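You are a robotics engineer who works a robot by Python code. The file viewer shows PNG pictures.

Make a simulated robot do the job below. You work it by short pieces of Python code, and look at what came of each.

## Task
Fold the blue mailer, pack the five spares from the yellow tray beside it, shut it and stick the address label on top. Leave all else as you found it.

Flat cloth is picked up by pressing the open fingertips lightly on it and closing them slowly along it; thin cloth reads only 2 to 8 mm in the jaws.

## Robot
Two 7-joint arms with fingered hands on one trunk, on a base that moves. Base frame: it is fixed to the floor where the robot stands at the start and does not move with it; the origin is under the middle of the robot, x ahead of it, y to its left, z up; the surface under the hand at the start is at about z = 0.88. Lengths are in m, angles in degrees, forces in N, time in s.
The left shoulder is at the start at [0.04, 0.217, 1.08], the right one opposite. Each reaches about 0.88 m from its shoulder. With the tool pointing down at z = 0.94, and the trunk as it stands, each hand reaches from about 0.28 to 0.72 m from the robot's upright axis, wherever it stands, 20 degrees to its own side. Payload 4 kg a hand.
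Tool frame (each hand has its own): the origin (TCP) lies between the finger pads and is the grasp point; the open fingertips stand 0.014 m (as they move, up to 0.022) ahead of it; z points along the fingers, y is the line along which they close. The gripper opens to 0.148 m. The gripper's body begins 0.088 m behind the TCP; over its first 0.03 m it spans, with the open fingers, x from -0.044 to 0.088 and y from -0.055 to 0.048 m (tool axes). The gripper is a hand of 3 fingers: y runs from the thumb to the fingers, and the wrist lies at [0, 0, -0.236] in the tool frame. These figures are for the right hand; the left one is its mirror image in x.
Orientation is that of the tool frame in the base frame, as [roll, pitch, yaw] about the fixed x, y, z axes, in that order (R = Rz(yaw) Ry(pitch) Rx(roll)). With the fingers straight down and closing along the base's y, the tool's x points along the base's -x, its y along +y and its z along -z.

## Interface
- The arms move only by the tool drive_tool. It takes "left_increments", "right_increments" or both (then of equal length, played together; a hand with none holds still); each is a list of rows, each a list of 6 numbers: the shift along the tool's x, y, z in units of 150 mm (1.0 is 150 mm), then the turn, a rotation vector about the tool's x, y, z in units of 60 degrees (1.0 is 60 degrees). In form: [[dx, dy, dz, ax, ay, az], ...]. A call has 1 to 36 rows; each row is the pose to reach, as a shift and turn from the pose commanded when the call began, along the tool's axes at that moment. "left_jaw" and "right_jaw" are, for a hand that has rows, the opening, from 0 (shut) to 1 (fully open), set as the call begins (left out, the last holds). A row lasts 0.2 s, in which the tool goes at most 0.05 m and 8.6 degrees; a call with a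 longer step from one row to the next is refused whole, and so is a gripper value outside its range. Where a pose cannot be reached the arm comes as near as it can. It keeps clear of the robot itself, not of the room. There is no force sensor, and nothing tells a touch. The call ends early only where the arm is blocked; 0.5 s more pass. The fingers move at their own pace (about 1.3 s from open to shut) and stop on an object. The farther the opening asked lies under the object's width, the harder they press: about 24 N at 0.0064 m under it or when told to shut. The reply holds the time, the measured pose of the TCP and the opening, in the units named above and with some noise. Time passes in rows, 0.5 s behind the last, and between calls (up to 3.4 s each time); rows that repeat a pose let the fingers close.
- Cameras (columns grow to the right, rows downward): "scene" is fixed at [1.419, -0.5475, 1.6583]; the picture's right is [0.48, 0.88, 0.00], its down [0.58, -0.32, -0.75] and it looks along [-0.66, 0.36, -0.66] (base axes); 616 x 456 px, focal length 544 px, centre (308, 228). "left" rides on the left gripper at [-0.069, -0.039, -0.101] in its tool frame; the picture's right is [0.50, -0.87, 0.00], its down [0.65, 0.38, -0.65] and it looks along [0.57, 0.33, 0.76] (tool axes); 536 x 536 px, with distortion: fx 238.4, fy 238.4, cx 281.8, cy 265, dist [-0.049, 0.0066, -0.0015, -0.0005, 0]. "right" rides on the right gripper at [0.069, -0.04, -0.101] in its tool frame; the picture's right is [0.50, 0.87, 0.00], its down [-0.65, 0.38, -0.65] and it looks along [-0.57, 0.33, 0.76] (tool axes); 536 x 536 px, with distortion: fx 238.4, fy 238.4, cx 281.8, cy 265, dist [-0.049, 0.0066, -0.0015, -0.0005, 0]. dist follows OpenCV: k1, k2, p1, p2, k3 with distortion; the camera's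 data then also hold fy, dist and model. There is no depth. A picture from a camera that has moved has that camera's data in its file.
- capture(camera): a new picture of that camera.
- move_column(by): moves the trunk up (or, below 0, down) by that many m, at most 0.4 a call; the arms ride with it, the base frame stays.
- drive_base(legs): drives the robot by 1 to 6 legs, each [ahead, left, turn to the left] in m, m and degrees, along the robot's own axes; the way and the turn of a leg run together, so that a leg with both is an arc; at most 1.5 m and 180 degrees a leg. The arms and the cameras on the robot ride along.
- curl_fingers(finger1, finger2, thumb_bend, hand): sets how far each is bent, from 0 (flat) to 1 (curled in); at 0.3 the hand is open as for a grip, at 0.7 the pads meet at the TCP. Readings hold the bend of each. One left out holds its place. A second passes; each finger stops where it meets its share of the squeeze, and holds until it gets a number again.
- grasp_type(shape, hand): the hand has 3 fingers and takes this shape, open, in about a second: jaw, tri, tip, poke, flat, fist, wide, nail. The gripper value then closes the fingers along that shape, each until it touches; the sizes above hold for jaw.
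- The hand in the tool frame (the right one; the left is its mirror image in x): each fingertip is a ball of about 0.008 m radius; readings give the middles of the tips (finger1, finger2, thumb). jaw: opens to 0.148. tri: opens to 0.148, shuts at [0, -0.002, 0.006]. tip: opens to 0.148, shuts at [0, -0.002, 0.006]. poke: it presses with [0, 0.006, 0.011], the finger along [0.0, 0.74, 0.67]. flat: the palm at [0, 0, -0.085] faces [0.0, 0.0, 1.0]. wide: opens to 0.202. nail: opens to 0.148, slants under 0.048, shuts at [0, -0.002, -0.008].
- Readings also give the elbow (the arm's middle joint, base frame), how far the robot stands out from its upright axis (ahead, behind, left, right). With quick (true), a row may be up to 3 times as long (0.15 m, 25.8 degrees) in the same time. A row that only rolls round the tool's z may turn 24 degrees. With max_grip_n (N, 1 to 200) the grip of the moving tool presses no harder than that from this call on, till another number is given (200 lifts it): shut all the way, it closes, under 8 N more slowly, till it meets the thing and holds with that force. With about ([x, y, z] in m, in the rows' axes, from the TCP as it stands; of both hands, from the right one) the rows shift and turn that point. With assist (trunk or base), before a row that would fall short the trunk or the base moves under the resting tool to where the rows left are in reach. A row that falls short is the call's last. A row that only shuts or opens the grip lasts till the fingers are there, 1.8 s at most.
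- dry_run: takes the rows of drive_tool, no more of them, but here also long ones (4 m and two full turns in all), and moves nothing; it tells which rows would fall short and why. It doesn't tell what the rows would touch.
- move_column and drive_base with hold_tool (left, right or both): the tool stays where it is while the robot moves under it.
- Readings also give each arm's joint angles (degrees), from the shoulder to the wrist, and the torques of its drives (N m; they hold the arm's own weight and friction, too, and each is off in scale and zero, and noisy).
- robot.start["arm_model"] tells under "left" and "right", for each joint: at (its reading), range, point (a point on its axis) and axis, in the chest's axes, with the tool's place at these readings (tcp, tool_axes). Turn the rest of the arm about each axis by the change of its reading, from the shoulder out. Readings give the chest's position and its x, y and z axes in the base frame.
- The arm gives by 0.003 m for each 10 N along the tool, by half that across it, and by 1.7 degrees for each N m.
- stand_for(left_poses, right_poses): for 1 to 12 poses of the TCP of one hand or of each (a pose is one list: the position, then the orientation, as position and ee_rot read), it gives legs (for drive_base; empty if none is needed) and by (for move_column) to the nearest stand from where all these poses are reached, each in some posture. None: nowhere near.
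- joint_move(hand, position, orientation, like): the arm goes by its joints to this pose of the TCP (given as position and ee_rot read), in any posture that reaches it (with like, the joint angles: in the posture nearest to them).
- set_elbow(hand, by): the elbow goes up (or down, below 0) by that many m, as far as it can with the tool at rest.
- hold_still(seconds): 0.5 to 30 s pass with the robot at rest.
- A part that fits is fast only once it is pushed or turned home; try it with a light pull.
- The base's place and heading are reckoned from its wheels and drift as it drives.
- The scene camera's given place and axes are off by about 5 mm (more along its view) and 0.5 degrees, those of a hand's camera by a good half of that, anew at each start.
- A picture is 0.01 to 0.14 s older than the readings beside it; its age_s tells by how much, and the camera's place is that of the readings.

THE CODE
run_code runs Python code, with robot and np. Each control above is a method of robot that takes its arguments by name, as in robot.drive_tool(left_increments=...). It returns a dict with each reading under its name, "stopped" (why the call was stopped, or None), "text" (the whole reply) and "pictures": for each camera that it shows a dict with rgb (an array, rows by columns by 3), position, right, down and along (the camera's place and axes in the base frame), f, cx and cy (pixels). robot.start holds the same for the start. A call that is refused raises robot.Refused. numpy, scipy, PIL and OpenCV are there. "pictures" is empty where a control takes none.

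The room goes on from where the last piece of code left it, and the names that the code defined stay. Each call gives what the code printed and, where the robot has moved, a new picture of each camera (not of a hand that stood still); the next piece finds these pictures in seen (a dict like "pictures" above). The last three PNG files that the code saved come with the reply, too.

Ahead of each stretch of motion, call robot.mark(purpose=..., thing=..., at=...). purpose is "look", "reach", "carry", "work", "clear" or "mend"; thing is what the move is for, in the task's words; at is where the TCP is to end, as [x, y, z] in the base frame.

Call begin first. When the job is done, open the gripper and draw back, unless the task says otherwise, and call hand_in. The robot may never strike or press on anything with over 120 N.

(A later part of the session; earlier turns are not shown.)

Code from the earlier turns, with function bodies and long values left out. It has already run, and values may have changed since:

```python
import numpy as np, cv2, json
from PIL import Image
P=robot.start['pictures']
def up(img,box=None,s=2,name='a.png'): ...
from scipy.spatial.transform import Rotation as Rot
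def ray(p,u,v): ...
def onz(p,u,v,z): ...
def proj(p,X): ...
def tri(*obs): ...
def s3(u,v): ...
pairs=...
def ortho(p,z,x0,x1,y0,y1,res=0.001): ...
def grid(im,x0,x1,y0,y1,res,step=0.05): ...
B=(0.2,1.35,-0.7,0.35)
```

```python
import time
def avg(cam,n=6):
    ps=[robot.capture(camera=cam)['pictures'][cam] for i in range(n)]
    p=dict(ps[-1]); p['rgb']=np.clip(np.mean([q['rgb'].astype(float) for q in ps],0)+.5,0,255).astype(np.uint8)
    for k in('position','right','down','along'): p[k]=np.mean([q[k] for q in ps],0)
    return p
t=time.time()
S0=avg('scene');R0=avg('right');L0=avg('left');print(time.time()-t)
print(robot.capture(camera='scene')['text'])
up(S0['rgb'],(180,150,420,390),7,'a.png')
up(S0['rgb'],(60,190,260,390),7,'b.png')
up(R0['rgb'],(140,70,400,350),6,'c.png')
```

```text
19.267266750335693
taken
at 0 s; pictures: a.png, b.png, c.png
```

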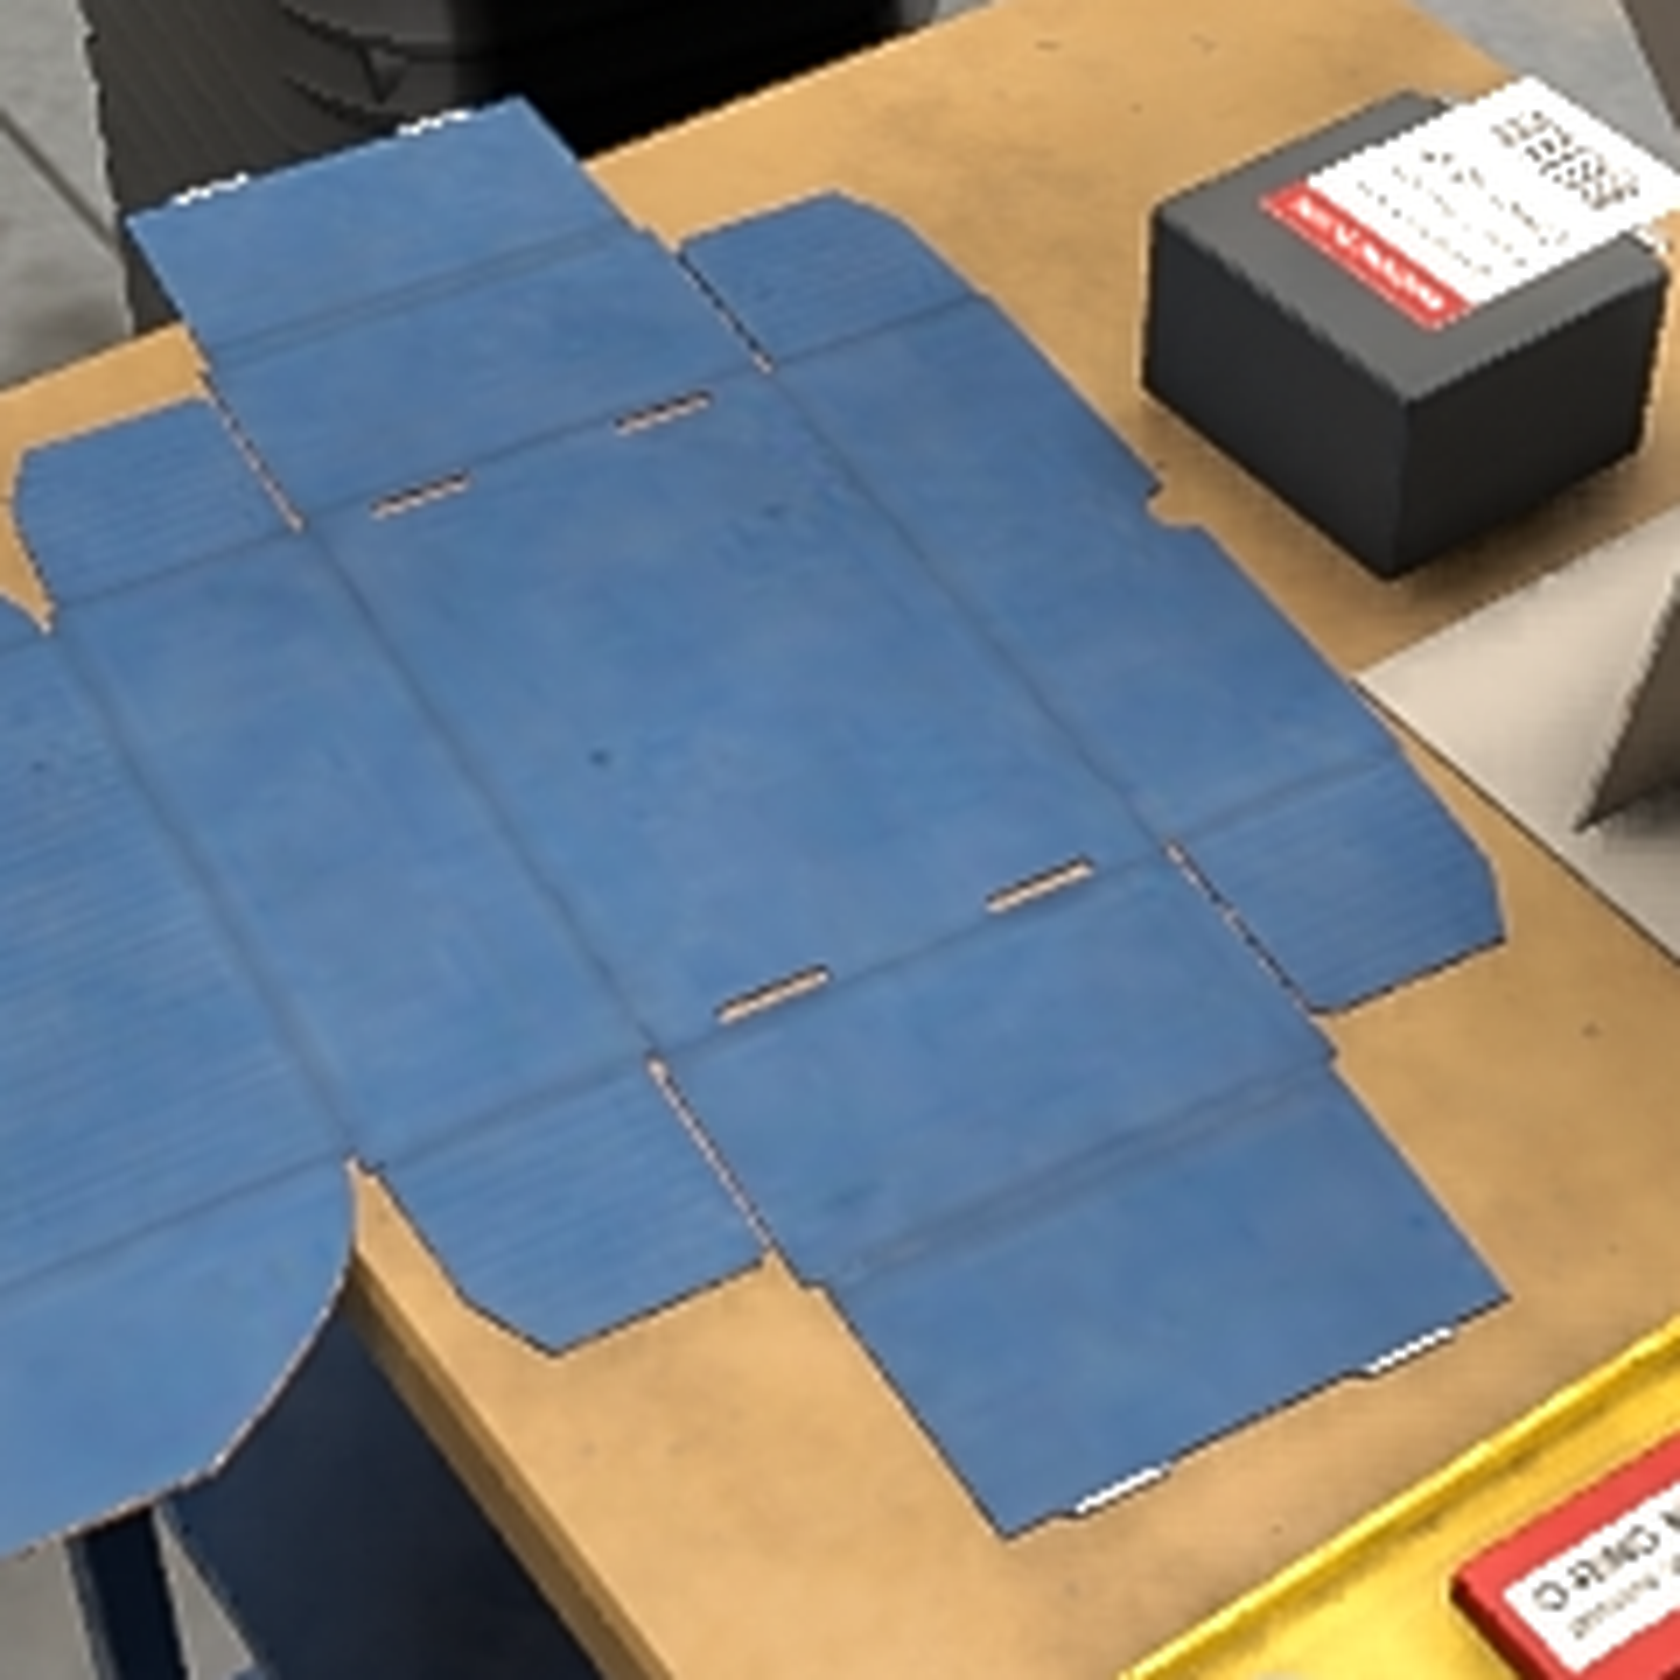

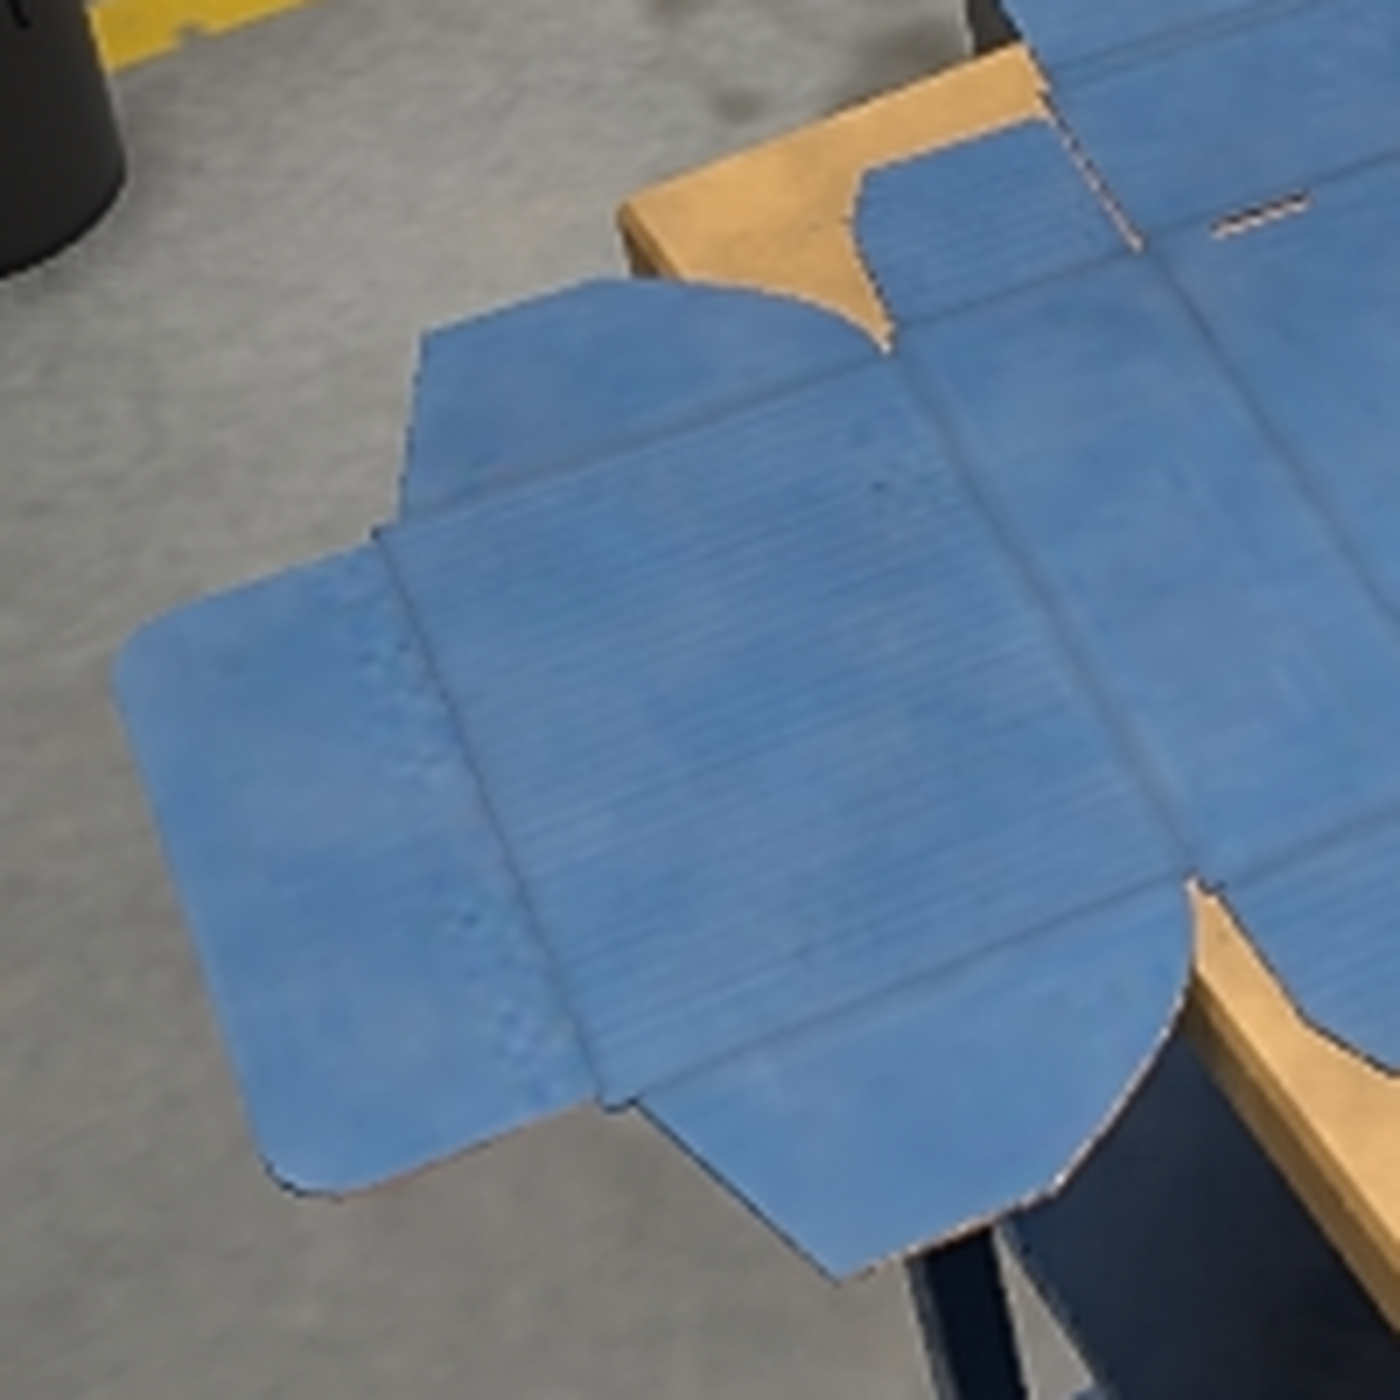

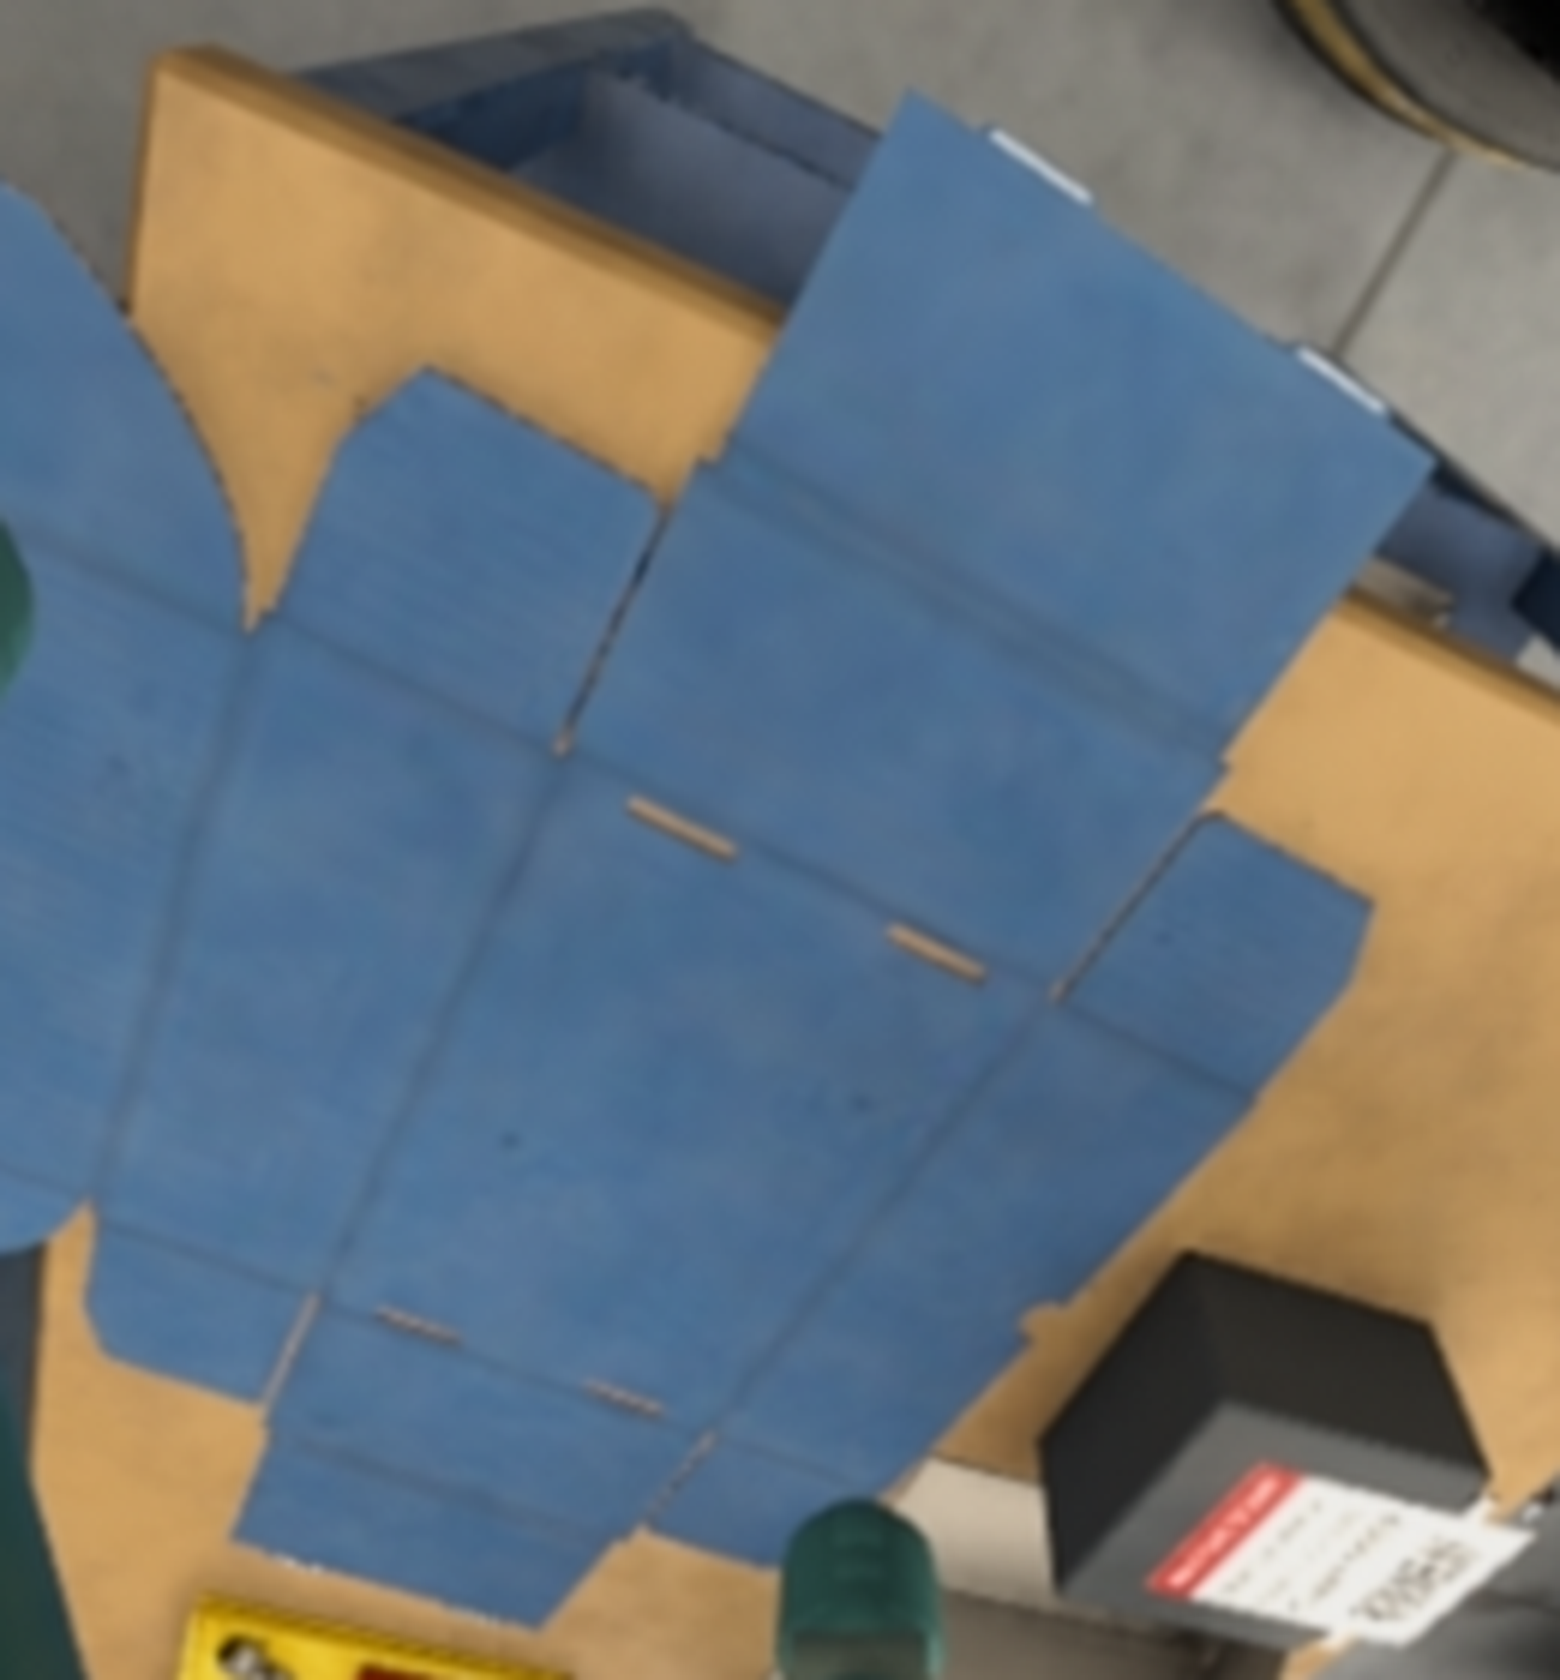

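```python
def R_of(rpy): return Rot.from_euler('xyz',rpy,degrees=True).as_matrix()
st=robot.start
def tipsw(st,h):
    R=R_of(st[h+'_ee_rot']); return np.array(st[h+'_position'])+np.array(st[h+'_fingertips'])@R.T
def zoom(p,box,s,name,pts=(),lines=(),ticks=True):
    im=Image.fromarray(p['rgb']).crop(box); im=np.array(im.resize((im.width*s,im.height*s),Image.BICUBIC))
    f=lambda q:tuple(int(round(a)) for a in ((q[0]+.5-box[0])*s-.5,(q[1]+.5-box[1])*s-.5))
    for X in pts: cv2.drawMarker(im,f(proj(p,X)),(255,0,0),0,9,1)
    for L in lines:
        L=np.asarray(L); LL=np.concatenate([np.linspace(L[i],L[i+1],8) for i in range(len(L)-1)])
        if np.any((LL-p['position'])@p['along']<0.02): continue
        q=[f(a) for a in proj(p,LL)]
        for i in range(len(q)-1): cv2.line(im,q[i],q[i+1],(255,60,0),1,cv2.LINE_AA)
    Image.fromarray(im).save(name)
T=np.concatenate([tipsw(st,'left'),tipsw(st,'right')]);print(T,proj(S0,T))
zoom(S0,(140,0,420,120),6,'a.png',T)
zoom(L0,(260,0,536,230),5,'b.png',T)
zoom(R0,(0,60,200,300),6,'c.png',T)
```

```text
[[ 0.5512  0.1414  1.076 ]
 [ 0.4088  0.1419  1.0757]
 [ 0.4805  0.0187  1.0765]
 [ 0.3821 -0.2296  1.1415]
 [ 0.5233 -0.2291  1.1414]
 [ 0.4526 -0.352   1.1418]] [[394.502   99.9977]
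 [359.9439  74.7003]
 [330.5092  99.0058]
 [205.3357  78.1802]
 [231.4124 107.437 ]
 [158.1519 106.3543]]
at 0 s; pictures: a.png, b.png, c.png
```

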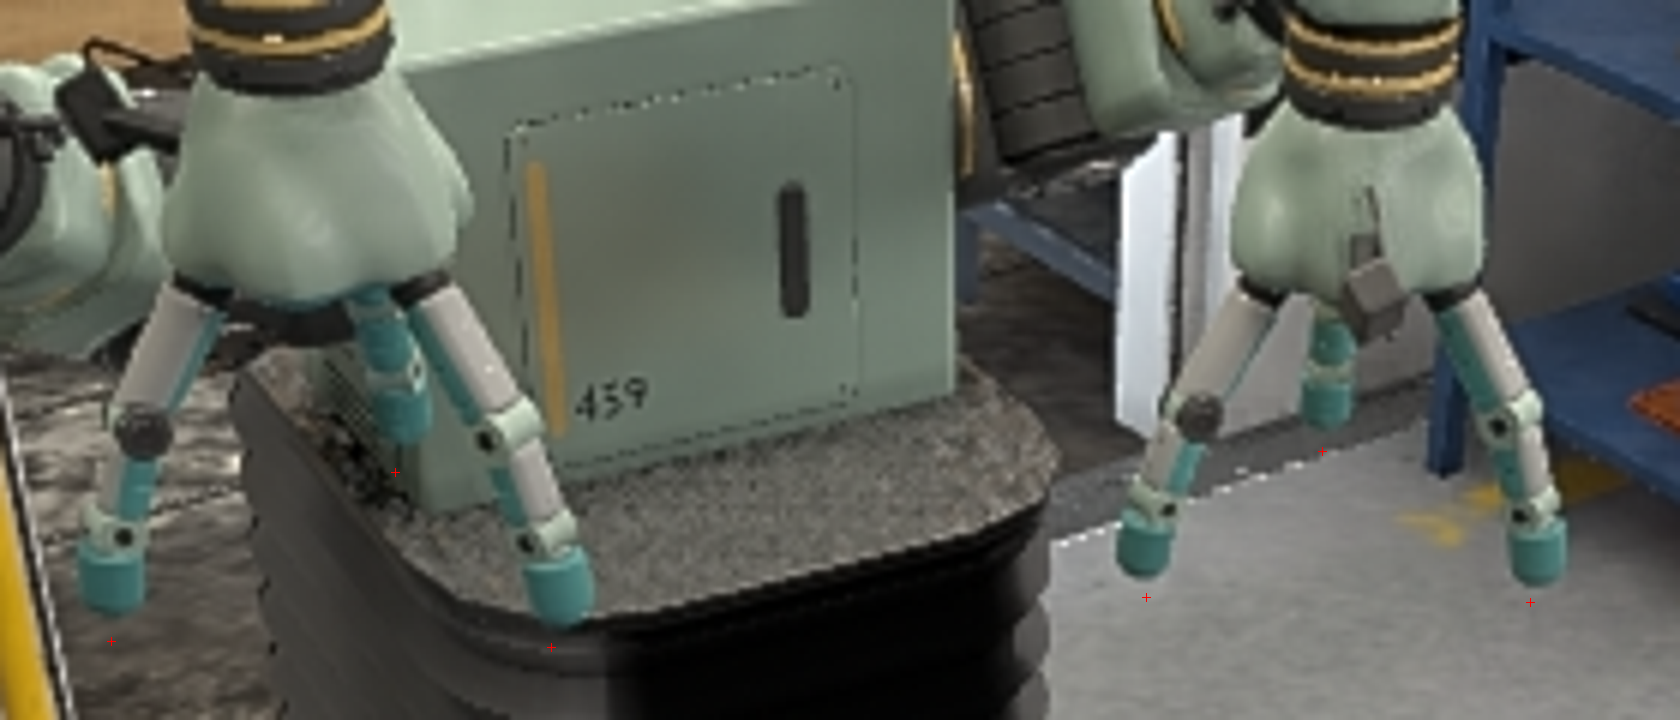

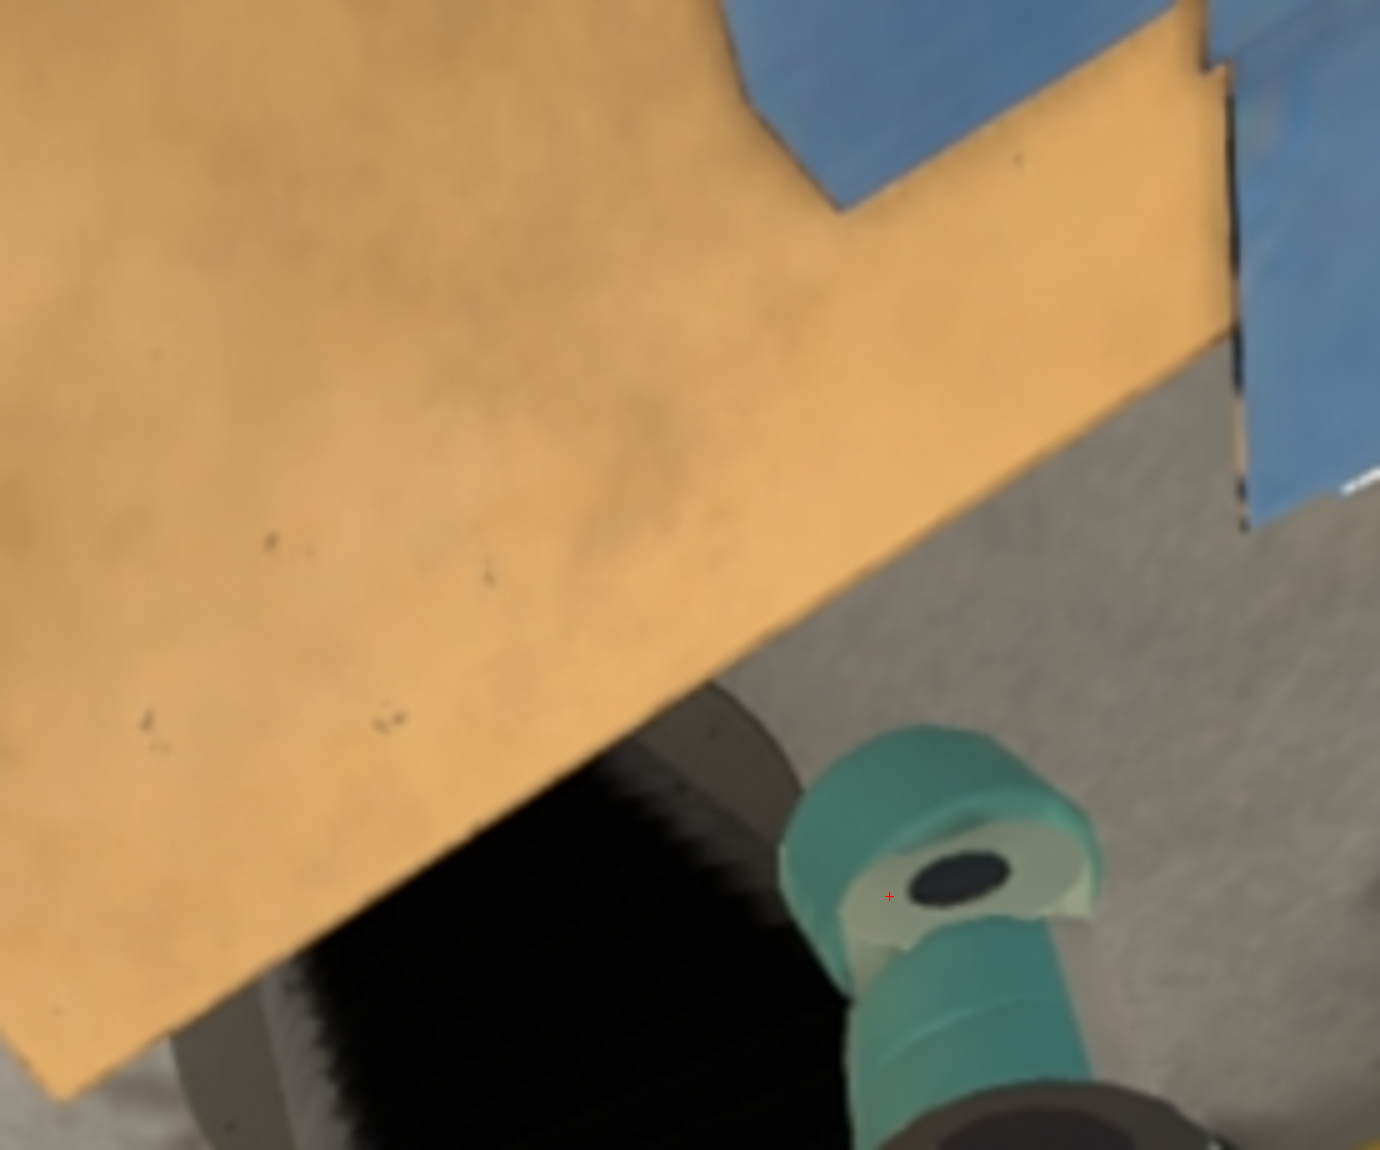

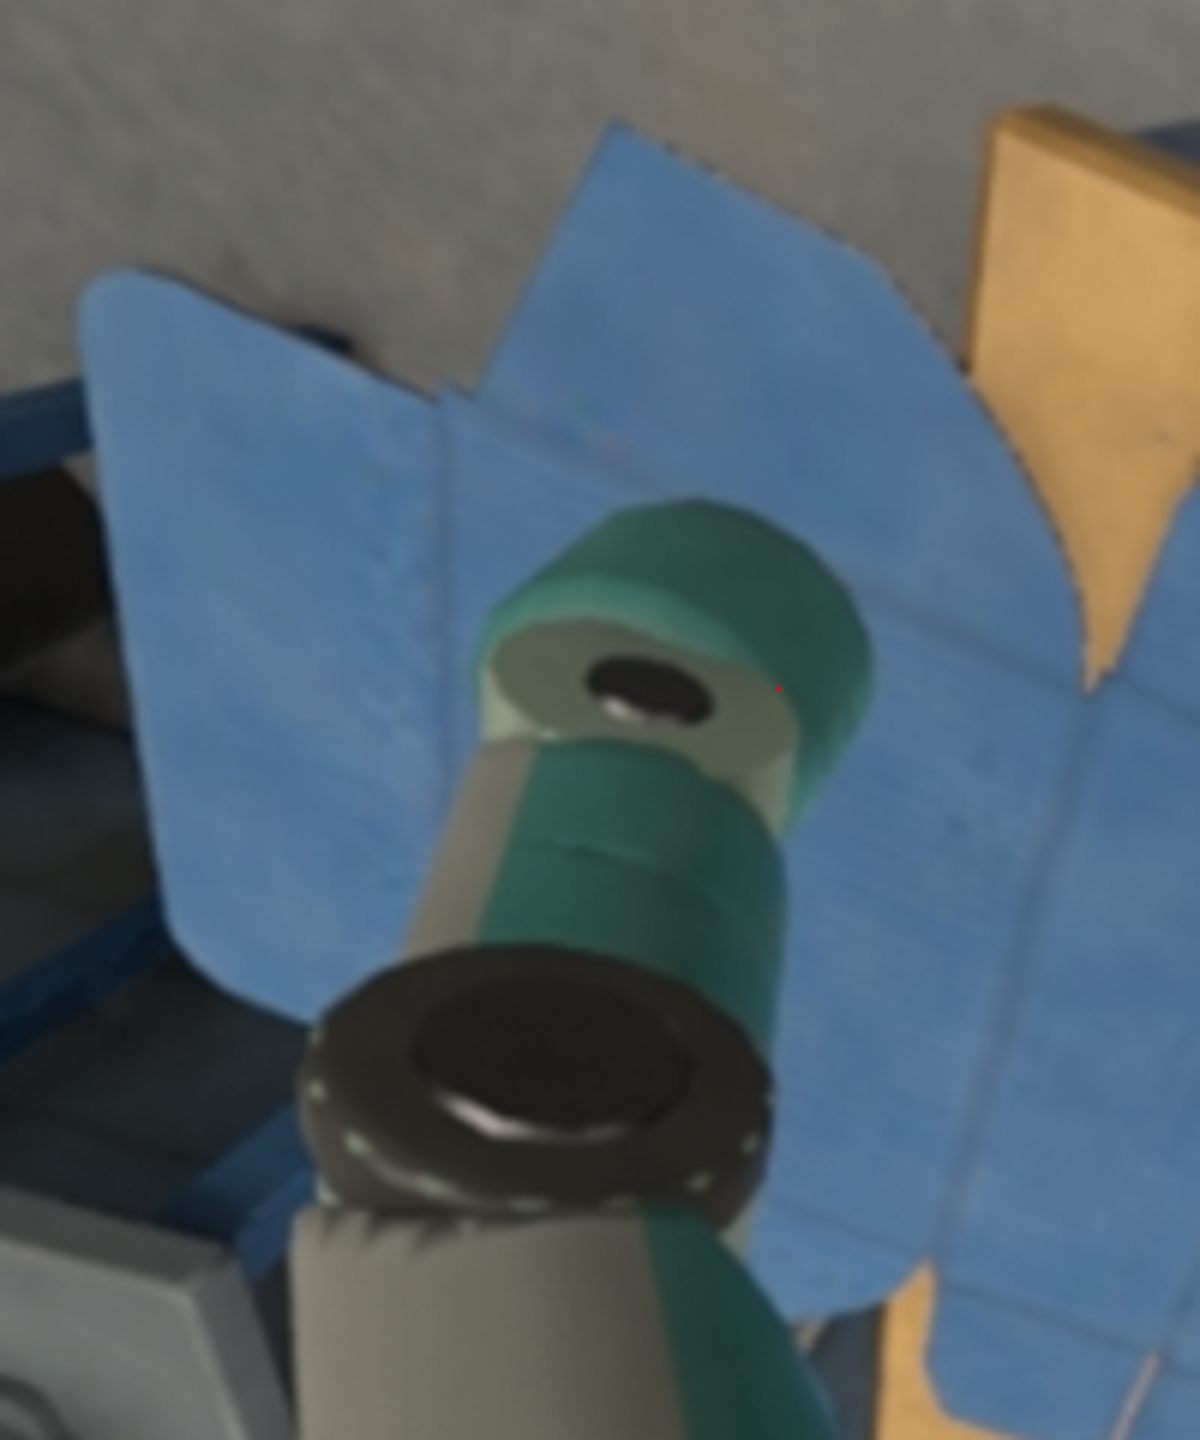

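```python
from scipy.optimize import least_squares
def corr(p,c):
    # c: shift (3) and rotation (3) in the camera's own axes
    q=dict(p); A=np.stack([p['right'],p['down'],p['along']],1)
    q['position']=np.array(p['position'])+A@c[:3]; A2=A@Rot.from_rotvec(c[3:]).as_matrix()
    q['right'],q['down'],q['along']=A2.T; return q
def Z(o,s): return lambda u,v:(o[0]+(u+.5)/s-.5,o[1]+(v+.5)/s-.5)
za,zb,zc=Z((180,150),7),Z((60,190),7),Z((140,70),6); zd=Z((0,60),6); zl=Z((260,0),5); zt=Z((140,0),6)
def Hh(R=np.eye(3),t=(0,0,0)):
    M=np.eye(4);M[:3,:3]=R;M[:3,3]=t;return M
def Rx(a):return Rot.from_euler('x',a,degrees=True).as_matrix()
def Ry(a):return Rot.from_euler('y',a,degrees=True).as_matrix()
def Rz(a):return Rot.from_euler('z',a,degrees=True).as_matrix()
D=dict(a=.121,b=.08,af=.119,hf=.079,hb=.081,le=.075,hs=.083,sp=.008,hi=.08,bi=.074,wl=.155,al=.112,ld=.075,lt=.077,at=.108,sx=.116,sy=.042,e0=.003,e1=.062,e2=.076,e3=.055,d0=.06,d1=.122,d2=.146)
ANG=['F','B','FN','FF','BN','BF','oN','sN','iN','oF','sF','iF','L','T','dN','dF']
def frames(D,A,pose):
    # every panel frame: y runs away from its hinge, x along the hinge, z is the inner (blue, upper) face
    g=lambda k:A.get(k,0.)
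    M={}; M['base']=Hh(Rz(pose[3])@Rx(A.get('rx',0))@Ry(A.get('ry',0)),pose[:3])
    def ch(par,t,yaw,k): return M[par]@Hh(Rz(yaw)@Rx(g(k)),(t[0],t[1],0))
    M['F']=ch('base',(0,D['b']),0,'F'); M['B']=ch('base',(0,-D['b']),180,'B')
    M['FN']=ch('F',(-D['af'],0),90,'FN'); M['FF']=ch('F',(D['af'],0),-90,'FF')
    M['BN']=ch('B',(D['af'],0),-90,'BN'); M['BF']=ch('B',(-D['af'],0),90,'BF')
    for s,sg in(('N',-1),('F',1)):
        M['o'+s]=ch('base',(sg*D['a'],0),-90*sg,'o'+s); M['s'+s]=ch('o'+s,(0,D['hs']),0,'s'+s); M['i'+s]=ch('s'+s,(0,D['sp']),0,'i'+s)
    M['L']=ch('B',(0,D['hb']),0,'L'); M['T']=ch('L',(0,D['wl']),0,'T')
    M['dN']=ch('L',(D['al'],0),-90,'dN'); M['dF']=ch('L',(-D['al'],0),90,'dF')
    return M
def shapes(D):
    r=lambda w,h:[(-w,0),(w,0),(w,h),(-w,h)]
    ear=[(D['e0'],0),(D['e0'],D['le']),(D['e1'],D['le']),(D['e2']-.003,D['e3']),(D['e2'],0)]
    dust=[(0.002,0),(0.006,.014),(.022,.042),(D['d0'],D['ld']),(D['d1'],D['ld']),(D['d2'],0)]
    m=lambda L:[(-x,y) for x,y in L]
    t,l=D['at'],D['lt']
    return dict(base=[(-D['a'],-D['b']),(D['a'],-D['b']),(D['a'],D['b']),(-D['a'],D['b'])],F=r(D['af'],D['hf']),B=r(D['af'],D['hb']),FN=ear,BF=ear,FF=m(ear),BN=m(ear),
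      oN=r(D['b'],D['hs']),oF=r(D['b'],D['hs']),sN=r(D['bi'],D['sp']),sF=r(D['bi'],D['sp']),iN=r(D['bi'],D['hi']),iF=r(D['bi'],D['hi']),L=r(D['al'],D['wl']),
      T=[(-t,0),(t,0),(t,l-.018),(t-.005,l-.005),(t-.018,l),(-t+.018,l),(-t+.005,l-.005),(-t,l-.018)],dF=dust,dN=m(dust))
def pt(M,k,x,y,z=0): return (M[k]@[x,y,z,1])[:3]
def feats(D,M):
    S=shapes(D);f={}
    for k in S:
        for i,(x,y) in enumerate(S[k]): f[k+str(i)]=pt(M,k,x,y)
    for n,sx,sy in(('slNR',-1,-1),('slNL',-1,1),('slFR',1,-1),('slFL',1,1)): f[n]=pt(M,'base',sx*D['sx'],sy*D['sy'])
    return f
OS={'iN3':za(125,218),'iN2':za(522,97),'oN3':za(200,375),'oN2':za(650,232),'base0':za(304,533),'base3':za(771,377),'base1':za(649,1055),'base2':za(1169,841),'oF2':za(805,1287),'oF3':za(1337,1052),'iF2':za(1005,1538),'iF3':za(1511,1297),
'slNR':za(421,497),'slNL':za(663,414),'slFR':za(773,996),'slFL':za(1039,887),'FN1':za(680,245),'FN2':za(835,190),'FN3':za(905,220),'F3':za(988,297),'FF1':za(1322,1018),'FF2':za(1505,940),'FF3':za(1490,860),'F2':za(1402,750),
'BN1':za(205,398),'BN2':za(25,452),'BF1':za(762,1263),'BF2':za(555,1355),'BF3':za(468,1302),'L1':zb(888,355),'L0':zb(1190,876),'L2':zb(374,533),'L3':zb(606,1108),'dN4':zb(424,334),'dN3':zb(600,278),'dF4':zb(841,1282),'dF3':zb(1058,1190),'dF5':zb(637,1100),'dN5':zb(398,526)}
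OR={'iN3':zc(910,88),'iN2':zc(1437,460),'oN3':zc(699,459),'oN2':zc(1232,768),'base0':zc(559,757),'base3':zc(1053,1002),'base1':zc(319,1293),'base2':zc(716,1431),'oF3':zc(622,1545),'iF2':zc(231,1538),'iF3':zc(540,1628),
'slNR':zc(682,827),'slNL':zc(936,954),'slFR':zc(419,1325),'slFL':zc(624,1398),'FN1':zc(1212,810),'FN2':zc(1375,905),'FN3':zc(1350,985),'F3':zc(1258,1100),'BN1':zc(664,508),'BN2':zc(428,367),'BN3':zc(345,435),'BF1':zc(258,1405),'BF2':zc(105,1355),
'L1':zd(1091,696),'L0':zd(930,1260),'L2':zd(442,386),'dN4':zd(615,121),'dN3':zd(878,262),'dN5':zd(476,398)}
OL={'FN2':zl(842,210),'FN3':zl(748,103),'oN2':zl(1206,72),'iN2':zl(1249,531)}
tipobs=[zt(1538,557),zt(1327,404),zt(1144,550),zt(404,416),zt(560,596),zt(111,586)]
dk=list(D); free_ang=['F','B','oN','iN','oF','iF','L','dN','dF','FN','FF','BN','BF']
def unpack(v):
    return v[:6],v[6:12],v[12:18],v[18:22],dict(zip(dk,v[22:22+len(dk)])),dict(zip(free_ang,v[22+len(dk):]))
v0=np.r_[np.zeros(18),.68,-.21,.885,0,[D[k] for k in dk],np.zeros(len(free_ang))]
def res(v):
    cs,cr,cl,pose,d,A=unpack(v); f=feats(d,frames(d,A,pose)); r=[]
    for p,c,O in((S0,cs,OS),(R0,cr,OR),(L0,cl,OL)):
        q=corr(p,c); r+=list(((proj(q,np.array([f[k] for k in O]))-np.array(list(O.values())))/.4).ravel())
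    r+=list(((proj(corr(S0,cs),T)-np.array(tipobs))/.7).ravel())
    r+=list(cs/[.005,.005,.01,.009,.009,.009])+list(cr/[.003,.003,.003,.005,.005,.005])+list(cl/[.003,.003,.003,.005,.005,.005])
    r+=[(d[k]-D[k])/(.0005 if k=='sp' else .01) for k in dk]+[A[k]/3 for k in free_ang]
    return np.array(r)
sol=least_squares(res,v0,loss='soft_l1',x_scale='jac'); cs,cr,cl,pose,D1,A1=unpack(sol.x)
print(cs,cr,cl,pose);print({k:round(x,4) for k,x in D1.items()});print({k:round(x,1) for k,x in A1.items()});print(np.sqrt(np.mean(sol.fun**2)))
cov=np.linalg.inv(sol.jac.T@sol.jac);print(np.sqrt(np.diag(cov))[18:22])
def wire(D,A,pose):
    M=frames(D,A,pose);return [[pt(M,k,*q) for q in s+[s[0]]] for k,s in shapes(D).items()]
zoom(corr(S0,cs),(60,60,440,400),4,'a.png',T,wire(D1,A1,pose))
zoom(corr(R0,cr),(0,60,400,400),4,'b.png',T,wire(D1,A1,pose))
```

```text
[-0.0039  0.0059 -0.0004 -0.0094  0.0029 -0.0052] [ 0.0011  0.001   0.0021  0.0036  0.0004 -0.0018] [ 0.0018  0.0023 -0.0003 -0.0017  0.001   0.0017] [ 0.6895 -0.2131  0.8801  0.664 ]
{'a': np.float64(0.1187), 'b': np.float64(0.0805), 'af': np.float64(0.1201), 'hf': np.float64(0.0805), 'hb': np.float64(0.0829), 'le': np.float64(0.0737), 'hs': np.float64(0.0876), 'sp': np.float64(0.008), 'hi': np.float64(0.0789), 'bi': np.float64(0.0732), 'wl': np.float64(0.1529), 'al': np.float64(0.1118), 'ld': np.float64(0.0734), 'lt': np.float64(0.077), 'at': np.float64(0.108), 'sx': np.float64(0.1165), 'sy': np.float64(0.0419), 'e0': np.float64(0.0034), 'e1': np.float64(0.0632), 'e2': np.float64(0.0788), 'e3': np.float64(0.0495), 'd0': np.float64(0.0656), 'd1': np.float64(0.1194), 'd2': np.float64(0.1459)}
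{'F': np.float64(0.2), 'B': np.float64(0.3), 'oN': np.float64(0.1), 'iN': np.float64(1.1), 'oF': np.float64(0.5), 'iF': np.float64(-1.5), 'L': np.float64(-0.2), 'dN': np.float64(1.4), 'dF': np.float64(-0.3), 'FN': np.float64(0.4), 'FF': np.float64(-0.5), 'BN': np.float64(0.6), 'BF': np.float64(-0.2)}
0.6898942812768886
[0.002  0.0015 0.0021 0.1699]
at 0 s; pictures: a.png, b.png
```

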